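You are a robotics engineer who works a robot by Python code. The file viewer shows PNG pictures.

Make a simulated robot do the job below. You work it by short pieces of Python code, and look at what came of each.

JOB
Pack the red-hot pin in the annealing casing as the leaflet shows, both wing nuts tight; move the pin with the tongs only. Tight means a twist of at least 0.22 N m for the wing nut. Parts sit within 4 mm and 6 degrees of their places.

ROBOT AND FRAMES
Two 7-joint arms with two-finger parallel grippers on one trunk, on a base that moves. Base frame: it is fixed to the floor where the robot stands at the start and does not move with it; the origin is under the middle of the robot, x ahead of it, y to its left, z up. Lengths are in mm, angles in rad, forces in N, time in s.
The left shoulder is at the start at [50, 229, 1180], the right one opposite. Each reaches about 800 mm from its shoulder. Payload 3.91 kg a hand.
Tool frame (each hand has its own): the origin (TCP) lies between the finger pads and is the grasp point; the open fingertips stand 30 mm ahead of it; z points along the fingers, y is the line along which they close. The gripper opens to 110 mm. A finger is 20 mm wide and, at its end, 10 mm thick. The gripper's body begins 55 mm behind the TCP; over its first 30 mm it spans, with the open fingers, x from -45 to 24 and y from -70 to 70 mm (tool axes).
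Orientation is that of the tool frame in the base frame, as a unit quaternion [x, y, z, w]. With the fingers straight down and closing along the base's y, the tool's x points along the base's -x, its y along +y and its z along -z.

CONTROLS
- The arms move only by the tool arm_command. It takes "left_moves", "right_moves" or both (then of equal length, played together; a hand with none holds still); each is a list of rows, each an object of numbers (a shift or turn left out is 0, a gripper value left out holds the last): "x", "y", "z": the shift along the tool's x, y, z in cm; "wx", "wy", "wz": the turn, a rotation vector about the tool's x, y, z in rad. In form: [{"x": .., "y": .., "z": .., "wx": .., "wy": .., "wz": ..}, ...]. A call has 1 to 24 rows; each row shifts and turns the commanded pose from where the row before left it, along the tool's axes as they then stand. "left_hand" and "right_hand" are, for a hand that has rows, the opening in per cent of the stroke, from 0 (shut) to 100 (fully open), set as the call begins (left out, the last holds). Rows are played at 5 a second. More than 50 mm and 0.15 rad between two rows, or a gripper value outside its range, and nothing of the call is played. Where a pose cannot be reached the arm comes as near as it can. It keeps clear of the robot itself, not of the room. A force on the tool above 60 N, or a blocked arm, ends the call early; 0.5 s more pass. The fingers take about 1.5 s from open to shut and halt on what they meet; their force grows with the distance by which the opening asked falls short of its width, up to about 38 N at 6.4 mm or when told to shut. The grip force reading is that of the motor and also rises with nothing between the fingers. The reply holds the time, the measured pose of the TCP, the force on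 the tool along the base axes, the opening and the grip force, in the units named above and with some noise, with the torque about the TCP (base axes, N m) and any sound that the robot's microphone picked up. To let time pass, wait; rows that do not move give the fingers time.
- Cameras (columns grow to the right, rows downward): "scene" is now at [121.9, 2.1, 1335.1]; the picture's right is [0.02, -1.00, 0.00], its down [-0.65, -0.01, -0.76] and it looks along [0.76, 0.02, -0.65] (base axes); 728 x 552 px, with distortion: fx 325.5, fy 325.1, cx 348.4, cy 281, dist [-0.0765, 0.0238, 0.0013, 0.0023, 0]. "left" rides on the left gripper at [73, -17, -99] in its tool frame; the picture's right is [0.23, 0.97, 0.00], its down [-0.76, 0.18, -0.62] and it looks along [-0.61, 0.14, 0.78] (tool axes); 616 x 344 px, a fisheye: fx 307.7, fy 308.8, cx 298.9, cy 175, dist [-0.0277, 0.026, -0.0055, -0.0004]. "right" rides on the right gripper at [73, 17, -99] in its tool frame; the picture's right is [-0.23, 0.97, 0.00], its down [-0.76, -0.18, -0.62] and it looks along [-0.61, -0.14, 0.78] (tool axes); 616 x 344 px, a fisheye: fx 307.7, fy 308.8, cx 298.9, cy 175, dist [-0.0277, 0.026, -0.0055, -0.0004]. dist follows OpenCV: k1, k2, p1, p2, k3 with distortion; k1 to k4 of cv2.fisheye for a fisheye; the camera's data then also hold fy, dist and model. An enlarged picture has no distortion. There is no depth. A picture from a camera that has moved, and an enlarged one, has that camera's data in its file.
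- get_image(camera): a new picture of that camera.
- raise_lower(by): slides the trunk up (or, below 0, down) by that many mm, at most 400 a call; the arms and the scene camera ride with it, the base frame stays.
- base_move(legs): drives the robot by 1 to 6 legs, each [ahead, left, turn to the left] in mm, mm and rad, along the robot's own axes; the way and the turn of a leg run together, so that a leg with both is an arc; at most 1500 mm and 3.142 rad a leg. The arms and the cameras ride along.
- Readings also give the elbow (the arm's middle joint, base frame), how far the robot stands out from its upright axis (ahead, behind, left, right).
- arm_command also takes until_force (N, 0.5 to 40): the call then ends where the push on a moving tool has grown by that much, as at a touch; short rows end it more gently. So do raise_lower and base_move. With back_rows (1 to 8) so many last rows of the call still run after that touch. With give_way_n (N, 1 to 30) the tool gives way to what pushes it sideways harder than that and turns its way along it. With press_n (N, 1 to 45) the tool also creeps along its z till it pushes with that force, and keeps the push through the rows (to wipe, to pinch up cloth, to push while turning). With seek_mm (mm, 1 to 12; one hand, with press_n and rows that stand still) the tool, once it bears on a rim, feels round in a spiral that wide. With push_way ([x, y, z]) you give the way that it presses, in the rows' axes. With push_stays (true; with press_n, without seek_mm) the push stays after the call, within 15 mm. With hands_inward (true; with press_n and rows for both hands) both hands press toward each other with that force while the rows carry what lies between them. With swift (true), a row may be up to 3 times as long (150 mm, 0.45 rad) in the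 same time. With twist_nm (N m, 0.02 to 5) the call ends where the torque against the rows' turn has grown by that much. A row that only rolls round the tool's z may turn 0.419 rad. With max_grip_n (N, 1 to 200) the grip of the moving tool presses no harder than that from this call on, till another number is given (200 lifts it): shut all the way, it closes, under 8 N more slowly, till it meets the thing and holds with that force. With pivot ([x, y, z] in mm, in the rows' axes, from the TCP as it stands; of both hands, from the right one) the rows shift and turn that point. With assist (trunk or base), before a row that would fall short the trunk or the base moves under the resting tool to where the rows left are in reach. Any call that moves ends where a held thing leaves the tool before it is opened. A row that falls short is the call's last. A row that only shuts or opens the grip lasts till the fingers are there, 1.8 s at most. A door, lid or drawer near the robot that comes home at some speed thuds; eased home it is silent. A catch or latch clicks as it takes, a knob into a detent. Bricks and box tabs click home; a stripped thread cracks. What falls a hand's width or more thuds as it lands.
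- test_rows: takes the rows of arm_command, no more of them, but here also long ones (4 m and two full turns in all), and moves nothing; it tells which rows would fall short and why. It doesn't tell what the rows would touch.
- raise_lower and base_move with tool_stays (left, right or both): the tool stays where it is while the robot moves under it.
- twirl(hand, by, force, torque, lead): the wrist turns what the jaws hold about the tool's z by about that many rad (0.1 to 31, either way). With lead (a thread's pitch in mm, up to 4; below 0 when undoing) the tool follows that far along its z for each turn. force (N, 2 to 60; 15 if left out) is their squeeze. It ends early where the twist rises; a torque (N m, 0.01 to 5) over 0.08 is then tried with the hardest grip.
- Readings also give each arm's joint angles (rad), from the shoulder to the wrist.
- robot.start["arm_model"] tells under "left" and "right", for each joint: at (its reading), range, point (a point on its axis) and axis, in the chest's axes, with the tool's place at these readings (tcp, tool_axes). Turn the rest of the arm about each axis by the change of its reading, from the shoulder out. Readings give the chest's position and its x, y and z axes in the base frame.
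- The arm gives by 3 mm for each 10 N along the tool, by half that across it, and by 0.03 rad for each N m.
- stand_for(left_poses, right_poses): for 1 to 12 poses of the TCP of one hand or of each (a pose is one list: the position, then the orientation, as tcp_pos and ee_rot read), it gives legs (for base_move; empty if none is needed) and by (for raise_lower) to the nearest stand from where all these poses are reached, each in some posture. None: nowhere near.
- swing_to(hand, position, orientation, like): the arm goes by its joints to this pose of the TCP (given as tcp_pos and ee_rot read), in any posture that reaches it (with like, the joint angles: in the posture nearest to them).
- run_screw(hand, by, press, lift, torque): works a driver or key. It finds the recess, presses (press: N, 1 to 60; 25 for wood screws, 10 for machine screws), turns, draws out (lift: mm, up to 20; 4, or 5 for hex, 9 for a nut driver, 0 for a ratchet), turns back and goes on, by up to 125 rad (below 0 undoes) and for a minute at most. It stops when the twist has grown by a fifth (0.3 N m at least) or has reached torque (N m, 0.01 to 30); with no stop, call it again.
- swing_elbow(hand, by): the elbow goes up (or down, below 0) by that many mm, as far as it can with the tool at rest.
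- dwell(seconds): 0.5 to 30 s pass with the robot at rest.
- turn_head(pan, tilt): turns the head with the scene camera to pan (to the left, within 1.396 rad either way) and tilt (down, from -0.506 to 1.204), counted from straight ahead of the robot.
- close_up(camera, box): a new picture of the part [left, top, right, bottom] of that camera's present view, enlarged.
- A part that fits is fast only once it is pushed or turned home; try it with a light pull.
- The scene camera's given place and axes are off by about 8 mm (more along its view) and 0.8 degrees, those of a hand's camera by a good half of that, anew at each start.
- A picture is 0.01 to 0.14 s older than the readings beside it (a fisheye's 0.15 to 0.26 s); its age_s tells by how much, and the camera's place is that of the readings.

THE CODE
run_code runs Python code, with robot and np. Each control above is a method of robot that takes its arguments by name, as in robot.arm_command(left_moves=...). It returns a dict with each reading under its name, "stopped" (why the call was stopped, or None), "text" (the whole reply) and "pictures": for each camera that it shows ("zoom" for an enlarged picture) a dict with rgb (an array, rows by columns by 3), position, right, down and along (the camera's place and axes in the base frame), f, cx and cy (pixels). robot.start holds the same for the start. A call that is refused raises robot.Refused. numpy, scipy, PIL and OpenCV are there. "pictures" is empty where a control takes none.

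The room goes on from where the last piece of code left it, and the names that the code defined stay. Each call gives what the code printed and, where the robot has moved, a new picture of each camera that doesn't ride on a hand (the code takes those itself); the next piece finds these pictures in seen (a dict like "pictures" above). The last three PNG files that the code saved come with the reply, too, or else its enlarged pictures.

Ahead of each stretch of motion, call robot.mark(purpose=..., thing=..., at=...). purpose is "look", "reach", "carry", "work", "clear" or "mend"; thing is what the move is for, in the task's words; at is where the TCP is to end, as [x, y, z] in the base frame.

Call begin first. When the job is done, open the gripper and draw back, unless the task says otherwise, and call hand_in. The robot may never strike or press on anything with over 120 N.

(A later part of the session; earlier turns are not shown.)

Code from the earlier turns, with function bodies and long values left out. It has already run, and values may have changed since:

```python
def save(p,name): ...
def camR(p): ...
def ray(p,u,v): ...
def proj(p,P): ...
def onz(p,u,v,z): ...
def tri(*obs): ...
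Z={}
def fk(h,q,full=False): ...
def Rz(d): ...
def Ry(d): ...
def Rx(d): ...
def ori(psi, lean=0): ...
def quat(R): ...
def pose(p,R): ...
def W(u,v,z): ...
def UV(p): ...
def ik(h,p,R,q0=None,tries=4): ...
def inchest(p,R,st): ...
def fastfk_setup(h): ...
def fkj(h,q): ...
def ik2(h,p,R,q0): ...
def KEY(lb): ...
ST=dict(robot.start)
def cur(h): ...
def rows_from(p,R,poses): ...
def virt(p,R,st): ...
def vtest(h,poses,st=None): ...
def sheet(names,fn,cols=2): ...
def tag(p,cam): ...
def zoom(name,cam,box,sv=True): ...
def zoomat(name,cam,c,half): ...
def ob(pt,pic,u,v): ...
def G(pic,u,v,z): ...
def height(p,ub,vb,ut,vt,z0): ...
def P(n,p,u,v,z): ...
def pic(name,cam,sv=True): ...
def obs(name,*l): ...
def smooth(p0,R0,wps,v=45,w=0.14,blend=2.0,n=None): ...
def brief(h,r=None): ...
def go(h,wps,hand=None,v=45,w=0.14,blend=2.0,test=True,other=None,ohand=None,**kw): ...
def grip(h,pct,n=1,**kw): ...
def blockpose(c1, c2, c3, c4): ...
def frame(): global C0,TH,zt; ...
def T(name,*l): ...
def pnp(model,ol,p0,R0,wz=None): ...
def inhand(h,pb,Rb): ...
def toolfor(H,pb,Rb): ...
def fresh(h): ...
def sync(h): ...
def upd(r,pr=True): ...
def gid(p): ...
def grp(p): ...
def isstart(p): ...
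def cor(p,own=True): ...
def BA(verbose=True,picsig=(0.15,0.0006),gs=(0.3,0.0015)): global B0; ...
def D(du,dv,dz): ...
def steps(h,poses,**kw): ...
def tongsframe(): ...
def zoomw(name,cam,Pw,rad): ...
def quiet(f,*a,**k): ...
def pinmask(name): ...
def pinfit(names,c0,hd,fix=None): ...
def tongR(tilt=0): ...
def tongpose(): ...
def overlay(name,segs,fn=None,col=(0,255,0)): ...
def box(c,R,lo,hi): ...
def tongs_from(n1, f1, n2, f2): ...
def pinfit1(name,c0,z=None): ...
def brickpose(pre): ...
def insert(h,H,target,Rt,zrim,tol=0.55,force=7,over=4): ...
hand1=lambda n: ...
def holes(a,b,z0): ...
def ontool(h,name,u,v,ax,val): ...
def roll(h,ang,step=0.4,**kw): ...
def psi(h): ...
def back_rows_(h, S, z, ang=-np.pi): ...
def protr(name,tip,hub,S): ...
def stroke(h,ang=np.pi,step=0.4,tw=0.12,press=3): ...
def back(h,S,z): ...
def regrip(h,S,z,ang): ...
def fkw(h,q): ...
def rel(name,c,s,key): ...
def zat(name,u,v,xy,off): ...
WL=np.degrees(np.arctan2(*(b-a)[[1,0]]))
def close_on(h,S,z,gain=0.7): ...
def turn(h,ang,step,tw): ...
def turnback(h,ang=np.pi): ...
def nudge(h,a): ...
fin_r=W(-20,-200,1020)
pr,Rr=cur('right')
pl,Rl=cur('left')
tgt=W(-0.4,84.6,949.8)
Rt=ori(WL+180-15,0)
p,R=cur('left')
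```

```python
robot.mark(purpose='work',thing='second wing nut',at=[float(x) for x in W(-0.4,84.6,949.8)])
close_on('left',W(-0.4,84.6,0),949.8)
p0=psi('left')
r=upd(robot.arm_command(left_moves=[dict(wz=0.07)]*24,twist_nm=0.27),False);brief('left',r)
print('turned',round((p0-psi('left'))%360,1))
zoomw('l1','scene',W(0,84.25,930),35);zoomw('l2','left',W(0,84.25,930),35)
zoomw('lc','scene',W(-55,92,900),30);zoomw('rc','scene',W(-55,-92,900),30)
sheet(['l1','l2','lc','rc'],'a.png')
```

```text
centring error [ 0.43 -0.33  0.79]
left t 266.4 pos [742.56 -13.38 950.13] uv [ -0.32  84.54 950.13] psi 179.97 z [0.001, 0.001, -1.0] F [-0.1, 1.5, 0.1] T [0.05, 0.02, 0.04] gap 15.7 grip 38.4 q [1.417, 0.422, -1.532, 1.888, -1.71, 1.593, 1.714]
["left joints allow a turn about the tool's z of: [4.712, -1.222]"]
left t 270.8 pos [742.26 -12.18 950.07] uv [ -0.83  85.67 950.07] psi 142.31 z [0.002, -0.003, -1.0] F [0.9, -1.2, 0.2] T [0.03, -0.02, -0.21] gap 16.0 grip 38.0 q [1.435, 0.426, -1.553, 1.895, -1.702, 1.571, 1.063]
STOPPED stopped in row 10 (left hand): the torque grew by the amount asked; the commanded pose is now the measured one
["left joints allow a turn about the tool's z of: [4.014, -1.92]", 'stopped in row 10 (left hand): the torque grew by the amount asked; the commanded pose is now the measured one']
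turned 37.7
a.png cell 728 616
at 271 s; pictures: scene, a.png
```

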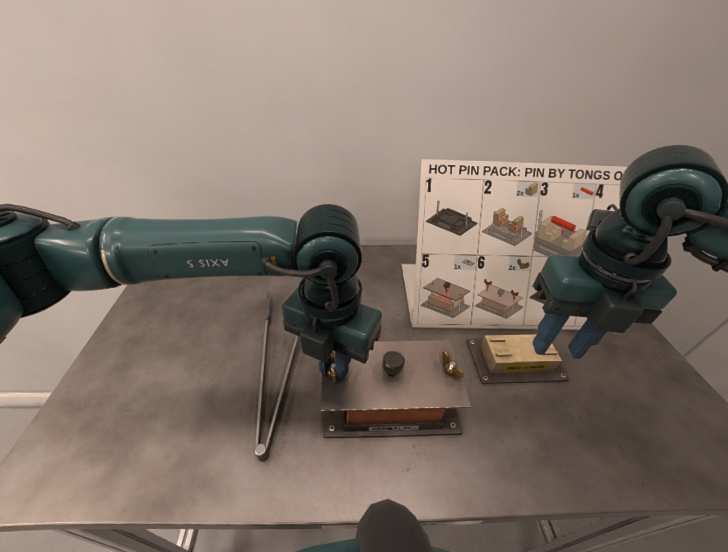

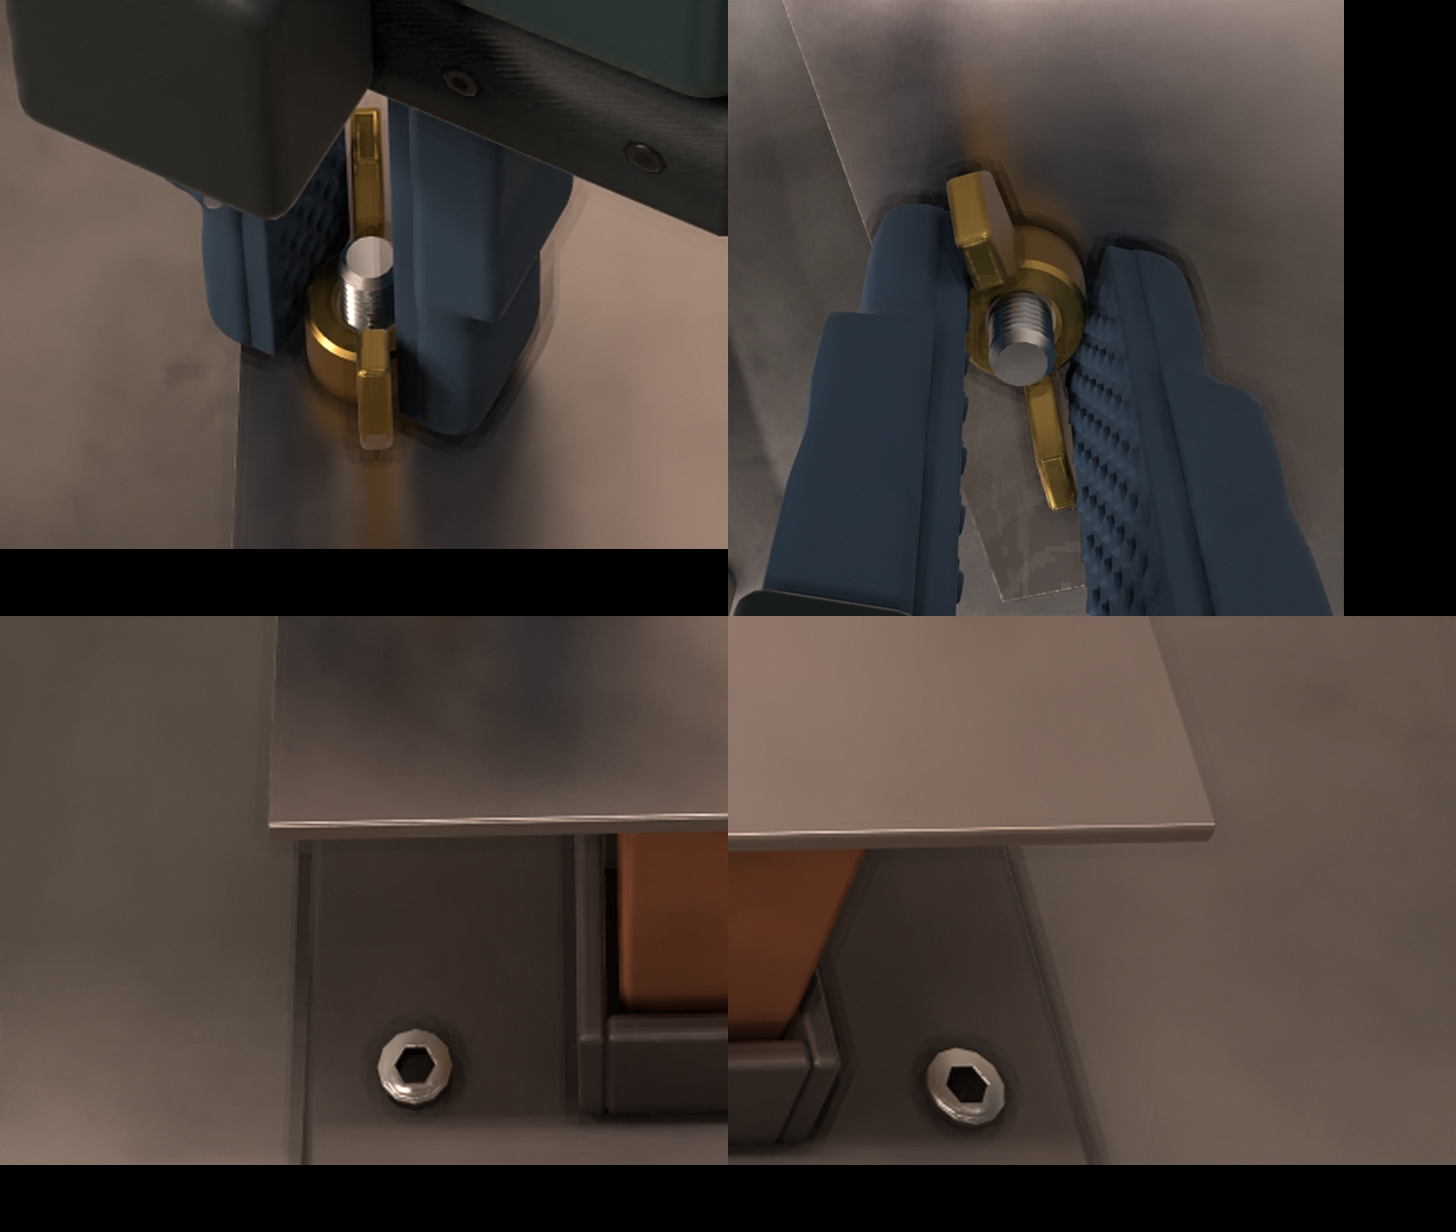

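```python
for i in range(4):
    t=nudge('left',0.04 if i==0 else 0.05)
    if t>0.33: break
zoomw('l1','scene',W(0,84.25,930),35);zoomw('l2','left',W(0,84.25,930),35)
zoomw('lc','scene',W(-55,92,900),30);zoomw('rc','scene',W(-55,-92,900),30)
sheet(['l1','l2','lc','rc'],'a.png')
```

```text
t 271.5 turned 1.48 T [-0.06, 0.02, 0.3] F [-0.1, 0.5, -0.2] gap 16.0 None []
t 272.2 turned 2.76 T [0.03, -0.04, 0.24] F [-1.6, 0.0, -0.1] gap 16.0 None []
t 272.9 turned 2.69 T [-0.1, 0.07, 0.25] F [-0.3, 0.5, 0.7] gap 16.0 None []
t 273.6 turned 3.09 T [0.07, -0.01, 0.3] F [-0.8, -0.1, 0.0] gap 16.0 None []
a.png cell 728 616
at 274 s; pictures: scene, a.png
```

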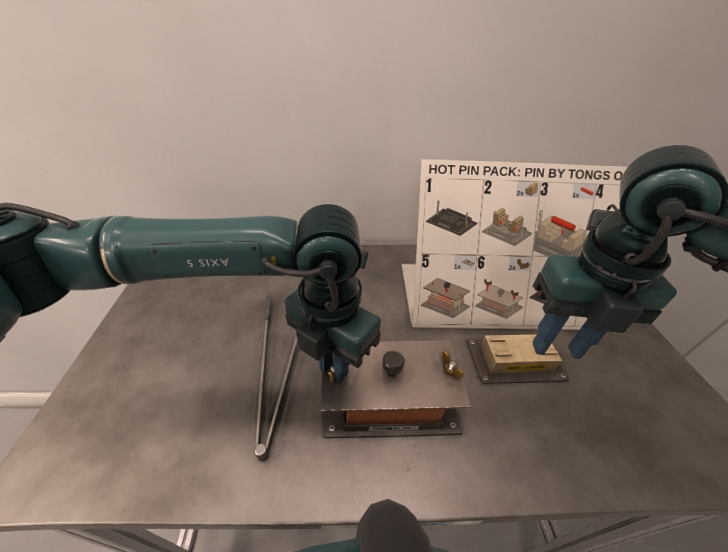

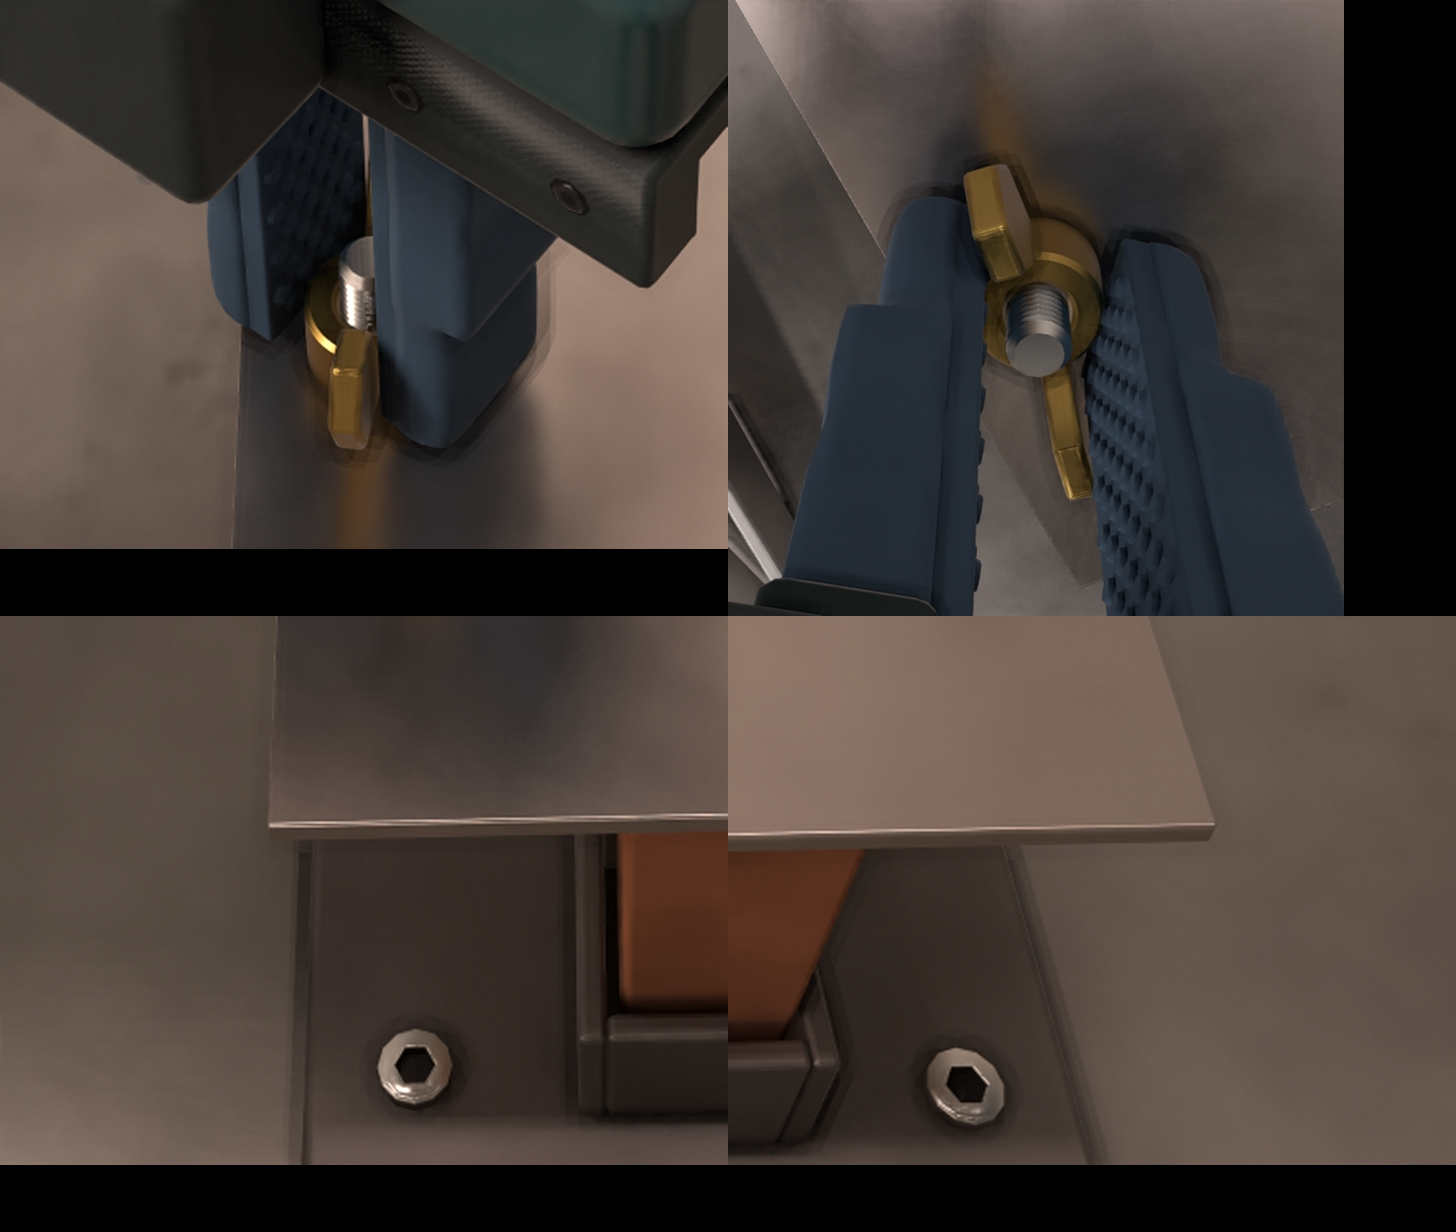

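```python
for i in range(3):
    t=nudge('left',0.12)
    if t>0.345: break
zoomw('l1','scene',W(0,84.25,930),35);zoomw('l2','left',W(0,84.25,930),35)
zoomw('lc','scene',W(-55,92,900),30);zoomw('rc','scene',W(-55,-92,900),30)
sheet(['l1','l2','lc','rc'],'a.png')
```

```text
t 274.3 turned 6.92 T [-0.02, 0.07, 0.31] F [-0.1, 2.7, -0.9] gap 16.0 None []
t 275.0 turned 6.62 T [0.04, -0.02, 0.37] F [-1.2, 2.8, 0.4] gap 16.0 None []
a.png cell 728 616
at 275 s; pictures: scene, a.png
```

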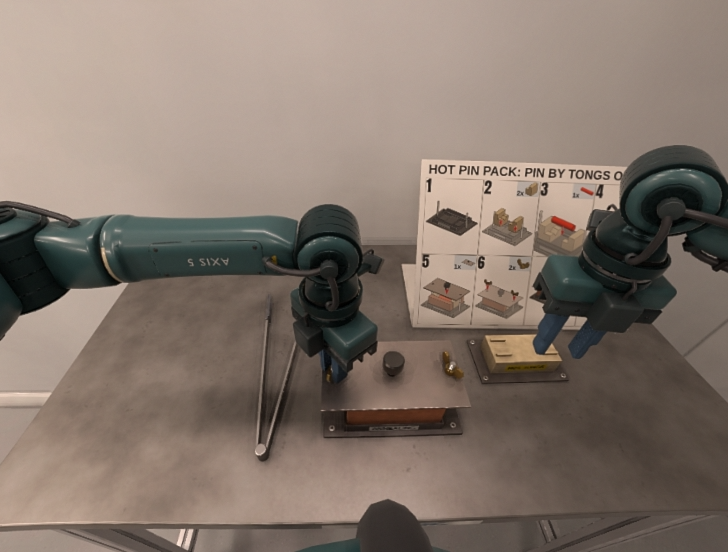

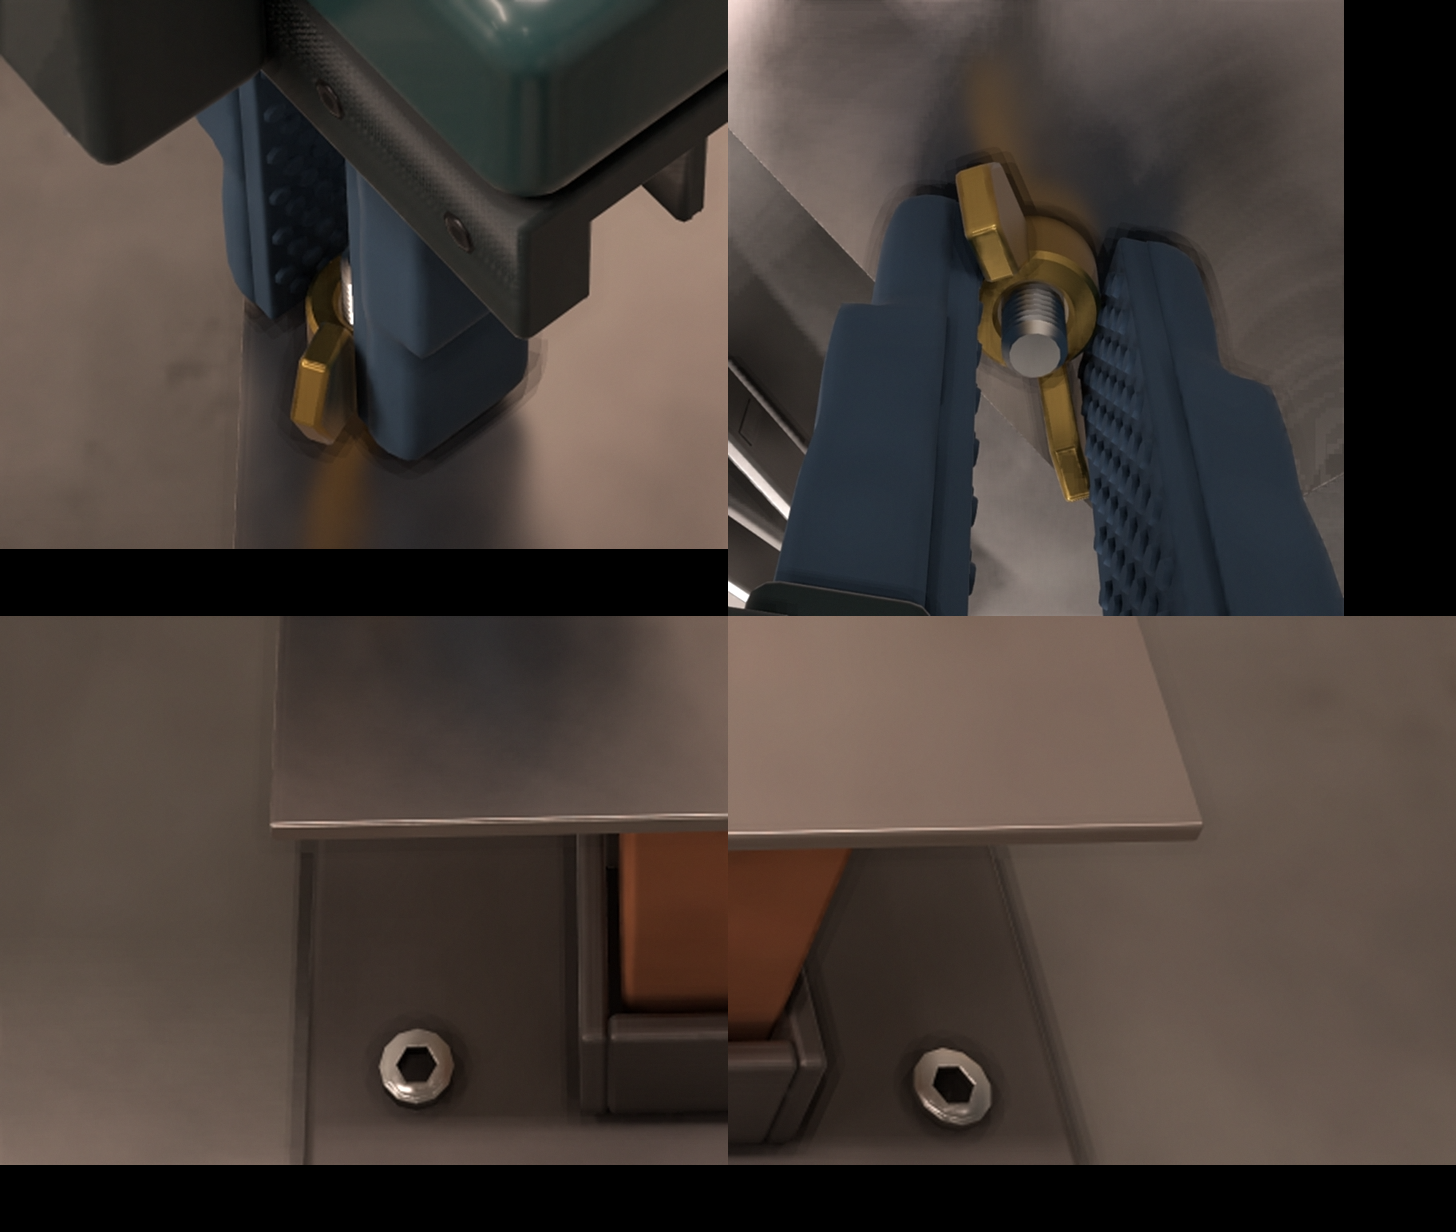

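```python
fin_l=W(-20,200,1020)
robot.mark(purpose='clear',thing='second wing nut',at=[float(x) for x in fin_l])
grip('left',32)
pl,Rl=cur('left')
r=go('left',[(np.r_[pl[:2],995],Rl,30),(W(-5,140,1015),Rl),(fin_l,Rl)])
zoomw('l1','scene',W(0,84.25,930),35);zoomw('n2','scene',W(0,-84.25,930),35)
zoomw('lc','scene',W(-55,92,900),30);zoomw('rc','scene',W(-55,-92,900),30)
sheet(['l1','n2','lc','rc'],'a.png')
zoomw('all','scene',W(0,0,890),125);pic('lh','left',False);pic('rh','right',False)
zoomw('leaf','scene',W(170,-130,930),110)
sheet(['all','leaf','lh','rh'],'b.png')
```

```text
left t 275.8 pos [741.43 -14.61 949.58] uv [ -1.22  83.13 949.58] psi 118.2 z [0.001, -0.001, -1.0] F [-0.6, -0.3, 0.4] T [0.01, 0.0, 0.03] gap 35.0 grip 0.1 q [1.447, 0.421, -1.566, 1.89, -1.695, 1.562, 0.646]
["left joints allow a turn about the tool's z of: [3.665, -2.443]"]
rows 6
left t 277.4 pos [ 745.5   103.45 1019.53] uv [ -17.73  200.1  1019.53] psi 118.13 z [0.003, -0.002, -1.0] F [0.0, -0.2, 0.8] T [0.0, -0.03, 0.01] gap 35.0 grip 0.0 q [1.538, 0.822, -1.431, 2.164, -1.525, 1.677, 0.52]
["left joints allow a turn about the tool's z of: [3.491, -2.443]"]
a.png cell 728 549
b.png cell 728 549
at 277 s; pictures: scene, a.png, b.png
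```

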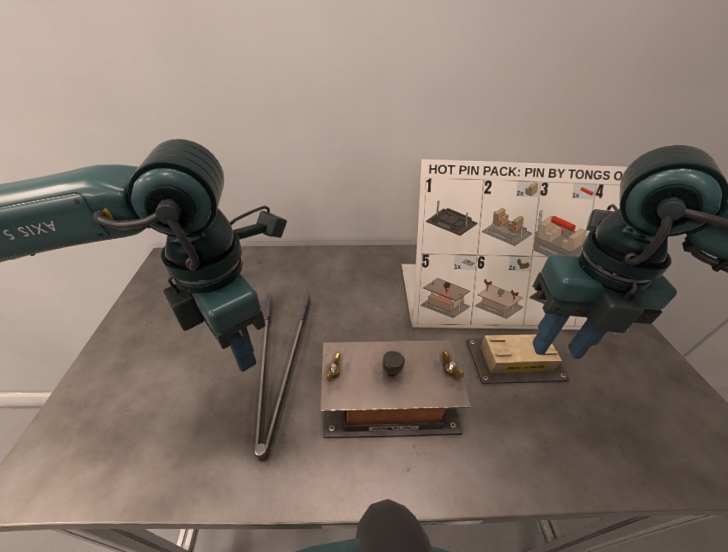

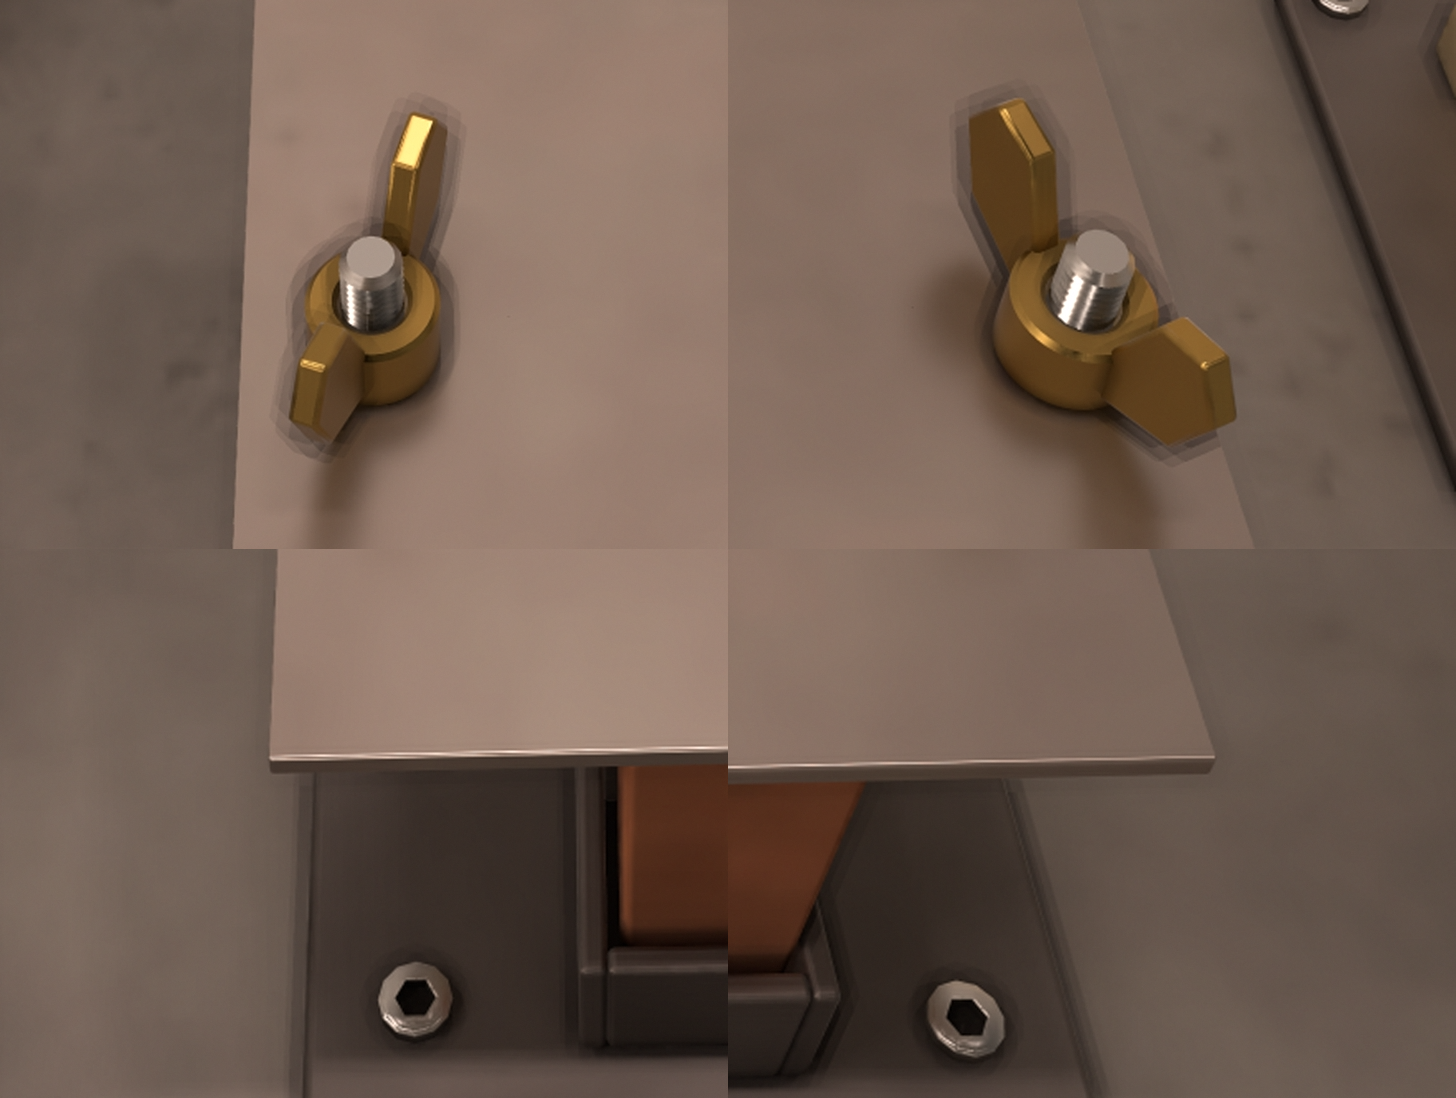

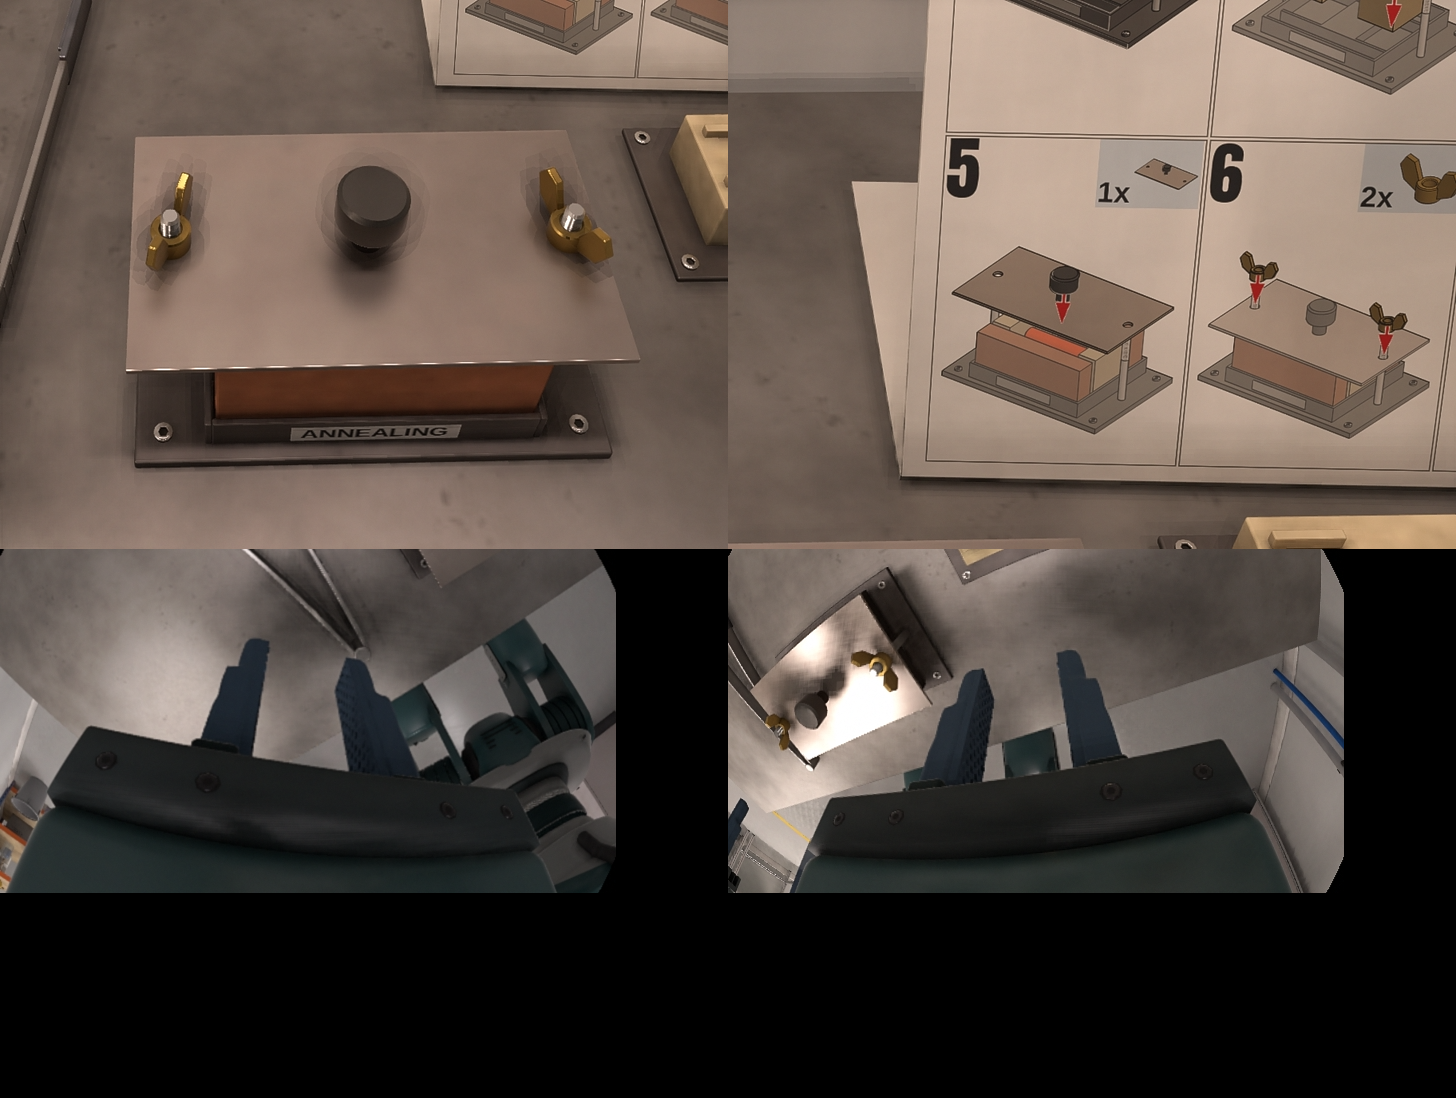

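```python
from PIL import Image
a=robot.start['pictures']['scene']['rgb']
Image.fromarray(a).resize((1456,1104),Image.LANCZOS).save('s0.png')
zoomw('lf2','scene',W(190,-230,940),130);save(Z['lf2'],'s1.png')
print([k for k in Z.keys()][:60])
```

```text
['s_base', 'r_base', 's_brick', 's_blkA', 's_blkB', 's_tongs', 's_lid', 's_pin', 's_leaf2', 'S0', 's_nose', 's_under', 's_footL', 's_footR', 'r_footL', 'r_footR', 's_cornL', 's_cornR', 'r_cornL', 'r_cornR', 'l_foot', 'l_footR', 'l_corn', 'l_brick', 'S1', 'L1', 'R1', 's1_leaf', 'S2', 's2_cas', 'l2_cas', 'r2_cas', 's2_pin', 'l2_pin', 'r2_pin', 's2_B', 's2_A', 'l2_A', 's2_lid', 'l2_lid', 's2_tip', 'l2_tip', 'r2_tip', 's2_hinge', 'L3', 'l3_A', 's3_cas', 'r3_cas', 'L4', 'l4_A', 'L5', 'l5_cas', 's5_cas', 'r5_cas', 'L6', 'l6_B', 's6_cas', 'l7_B', 'L8', 'l8_cas']
at 277 s; pictures: s0.png, s1.png
```

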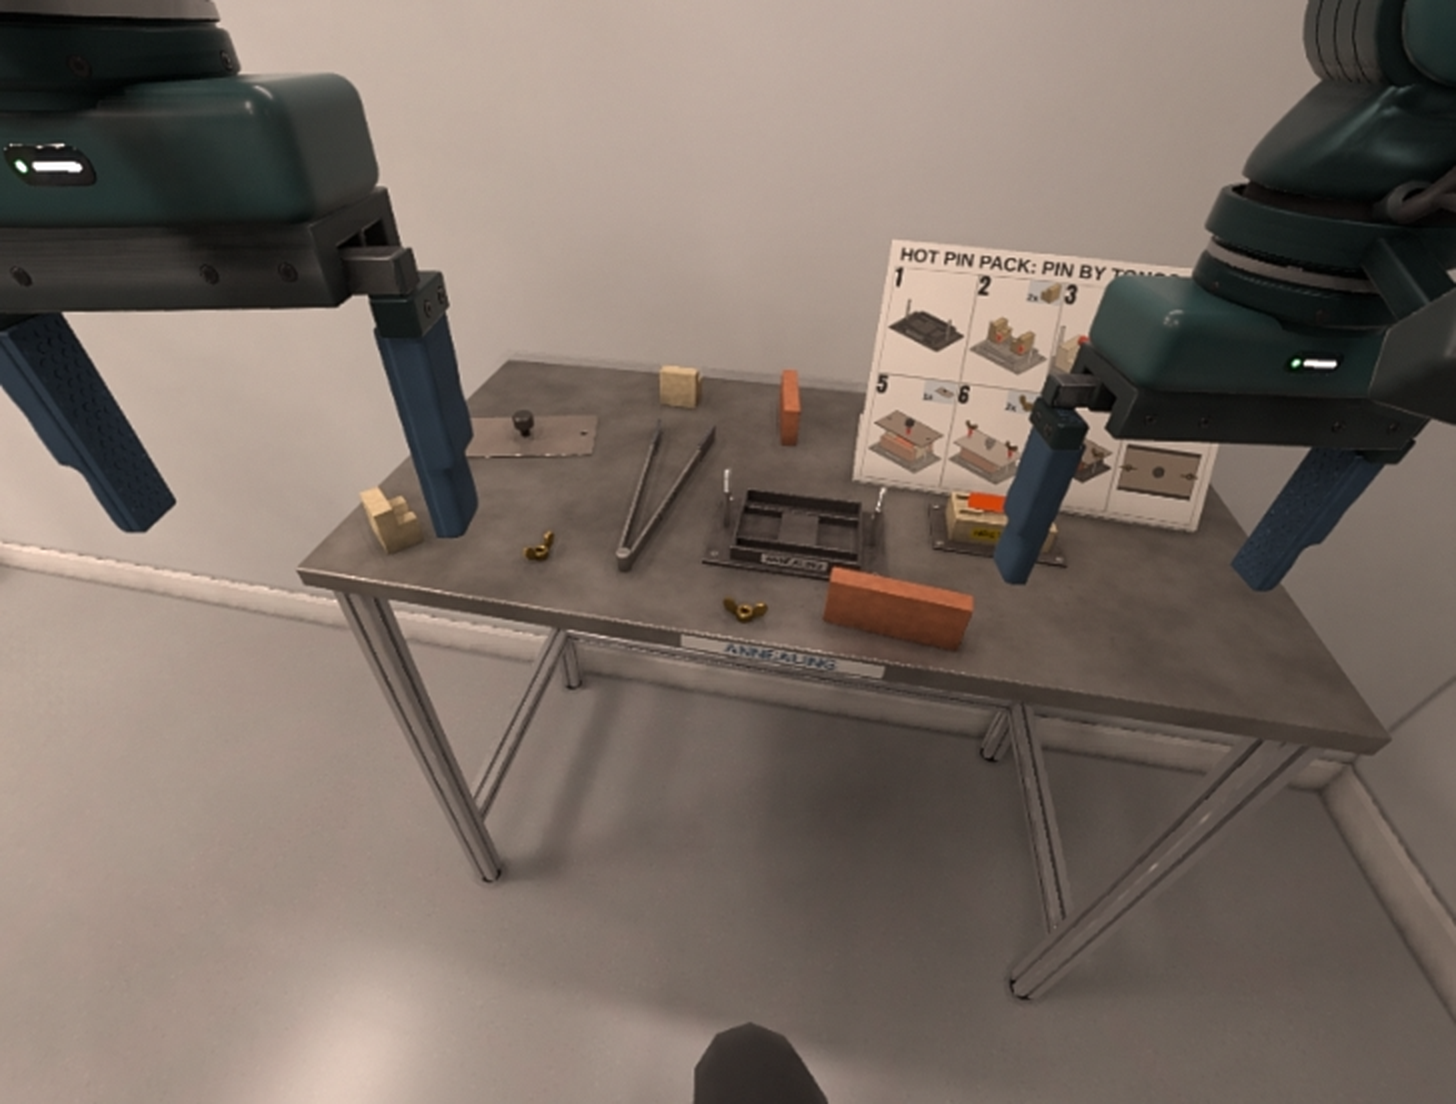

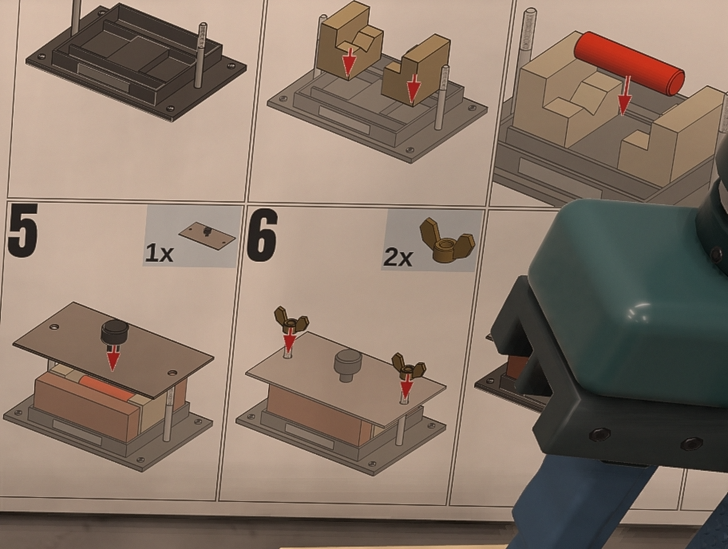

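Request:
hand_in()

```text
Handed in.
```

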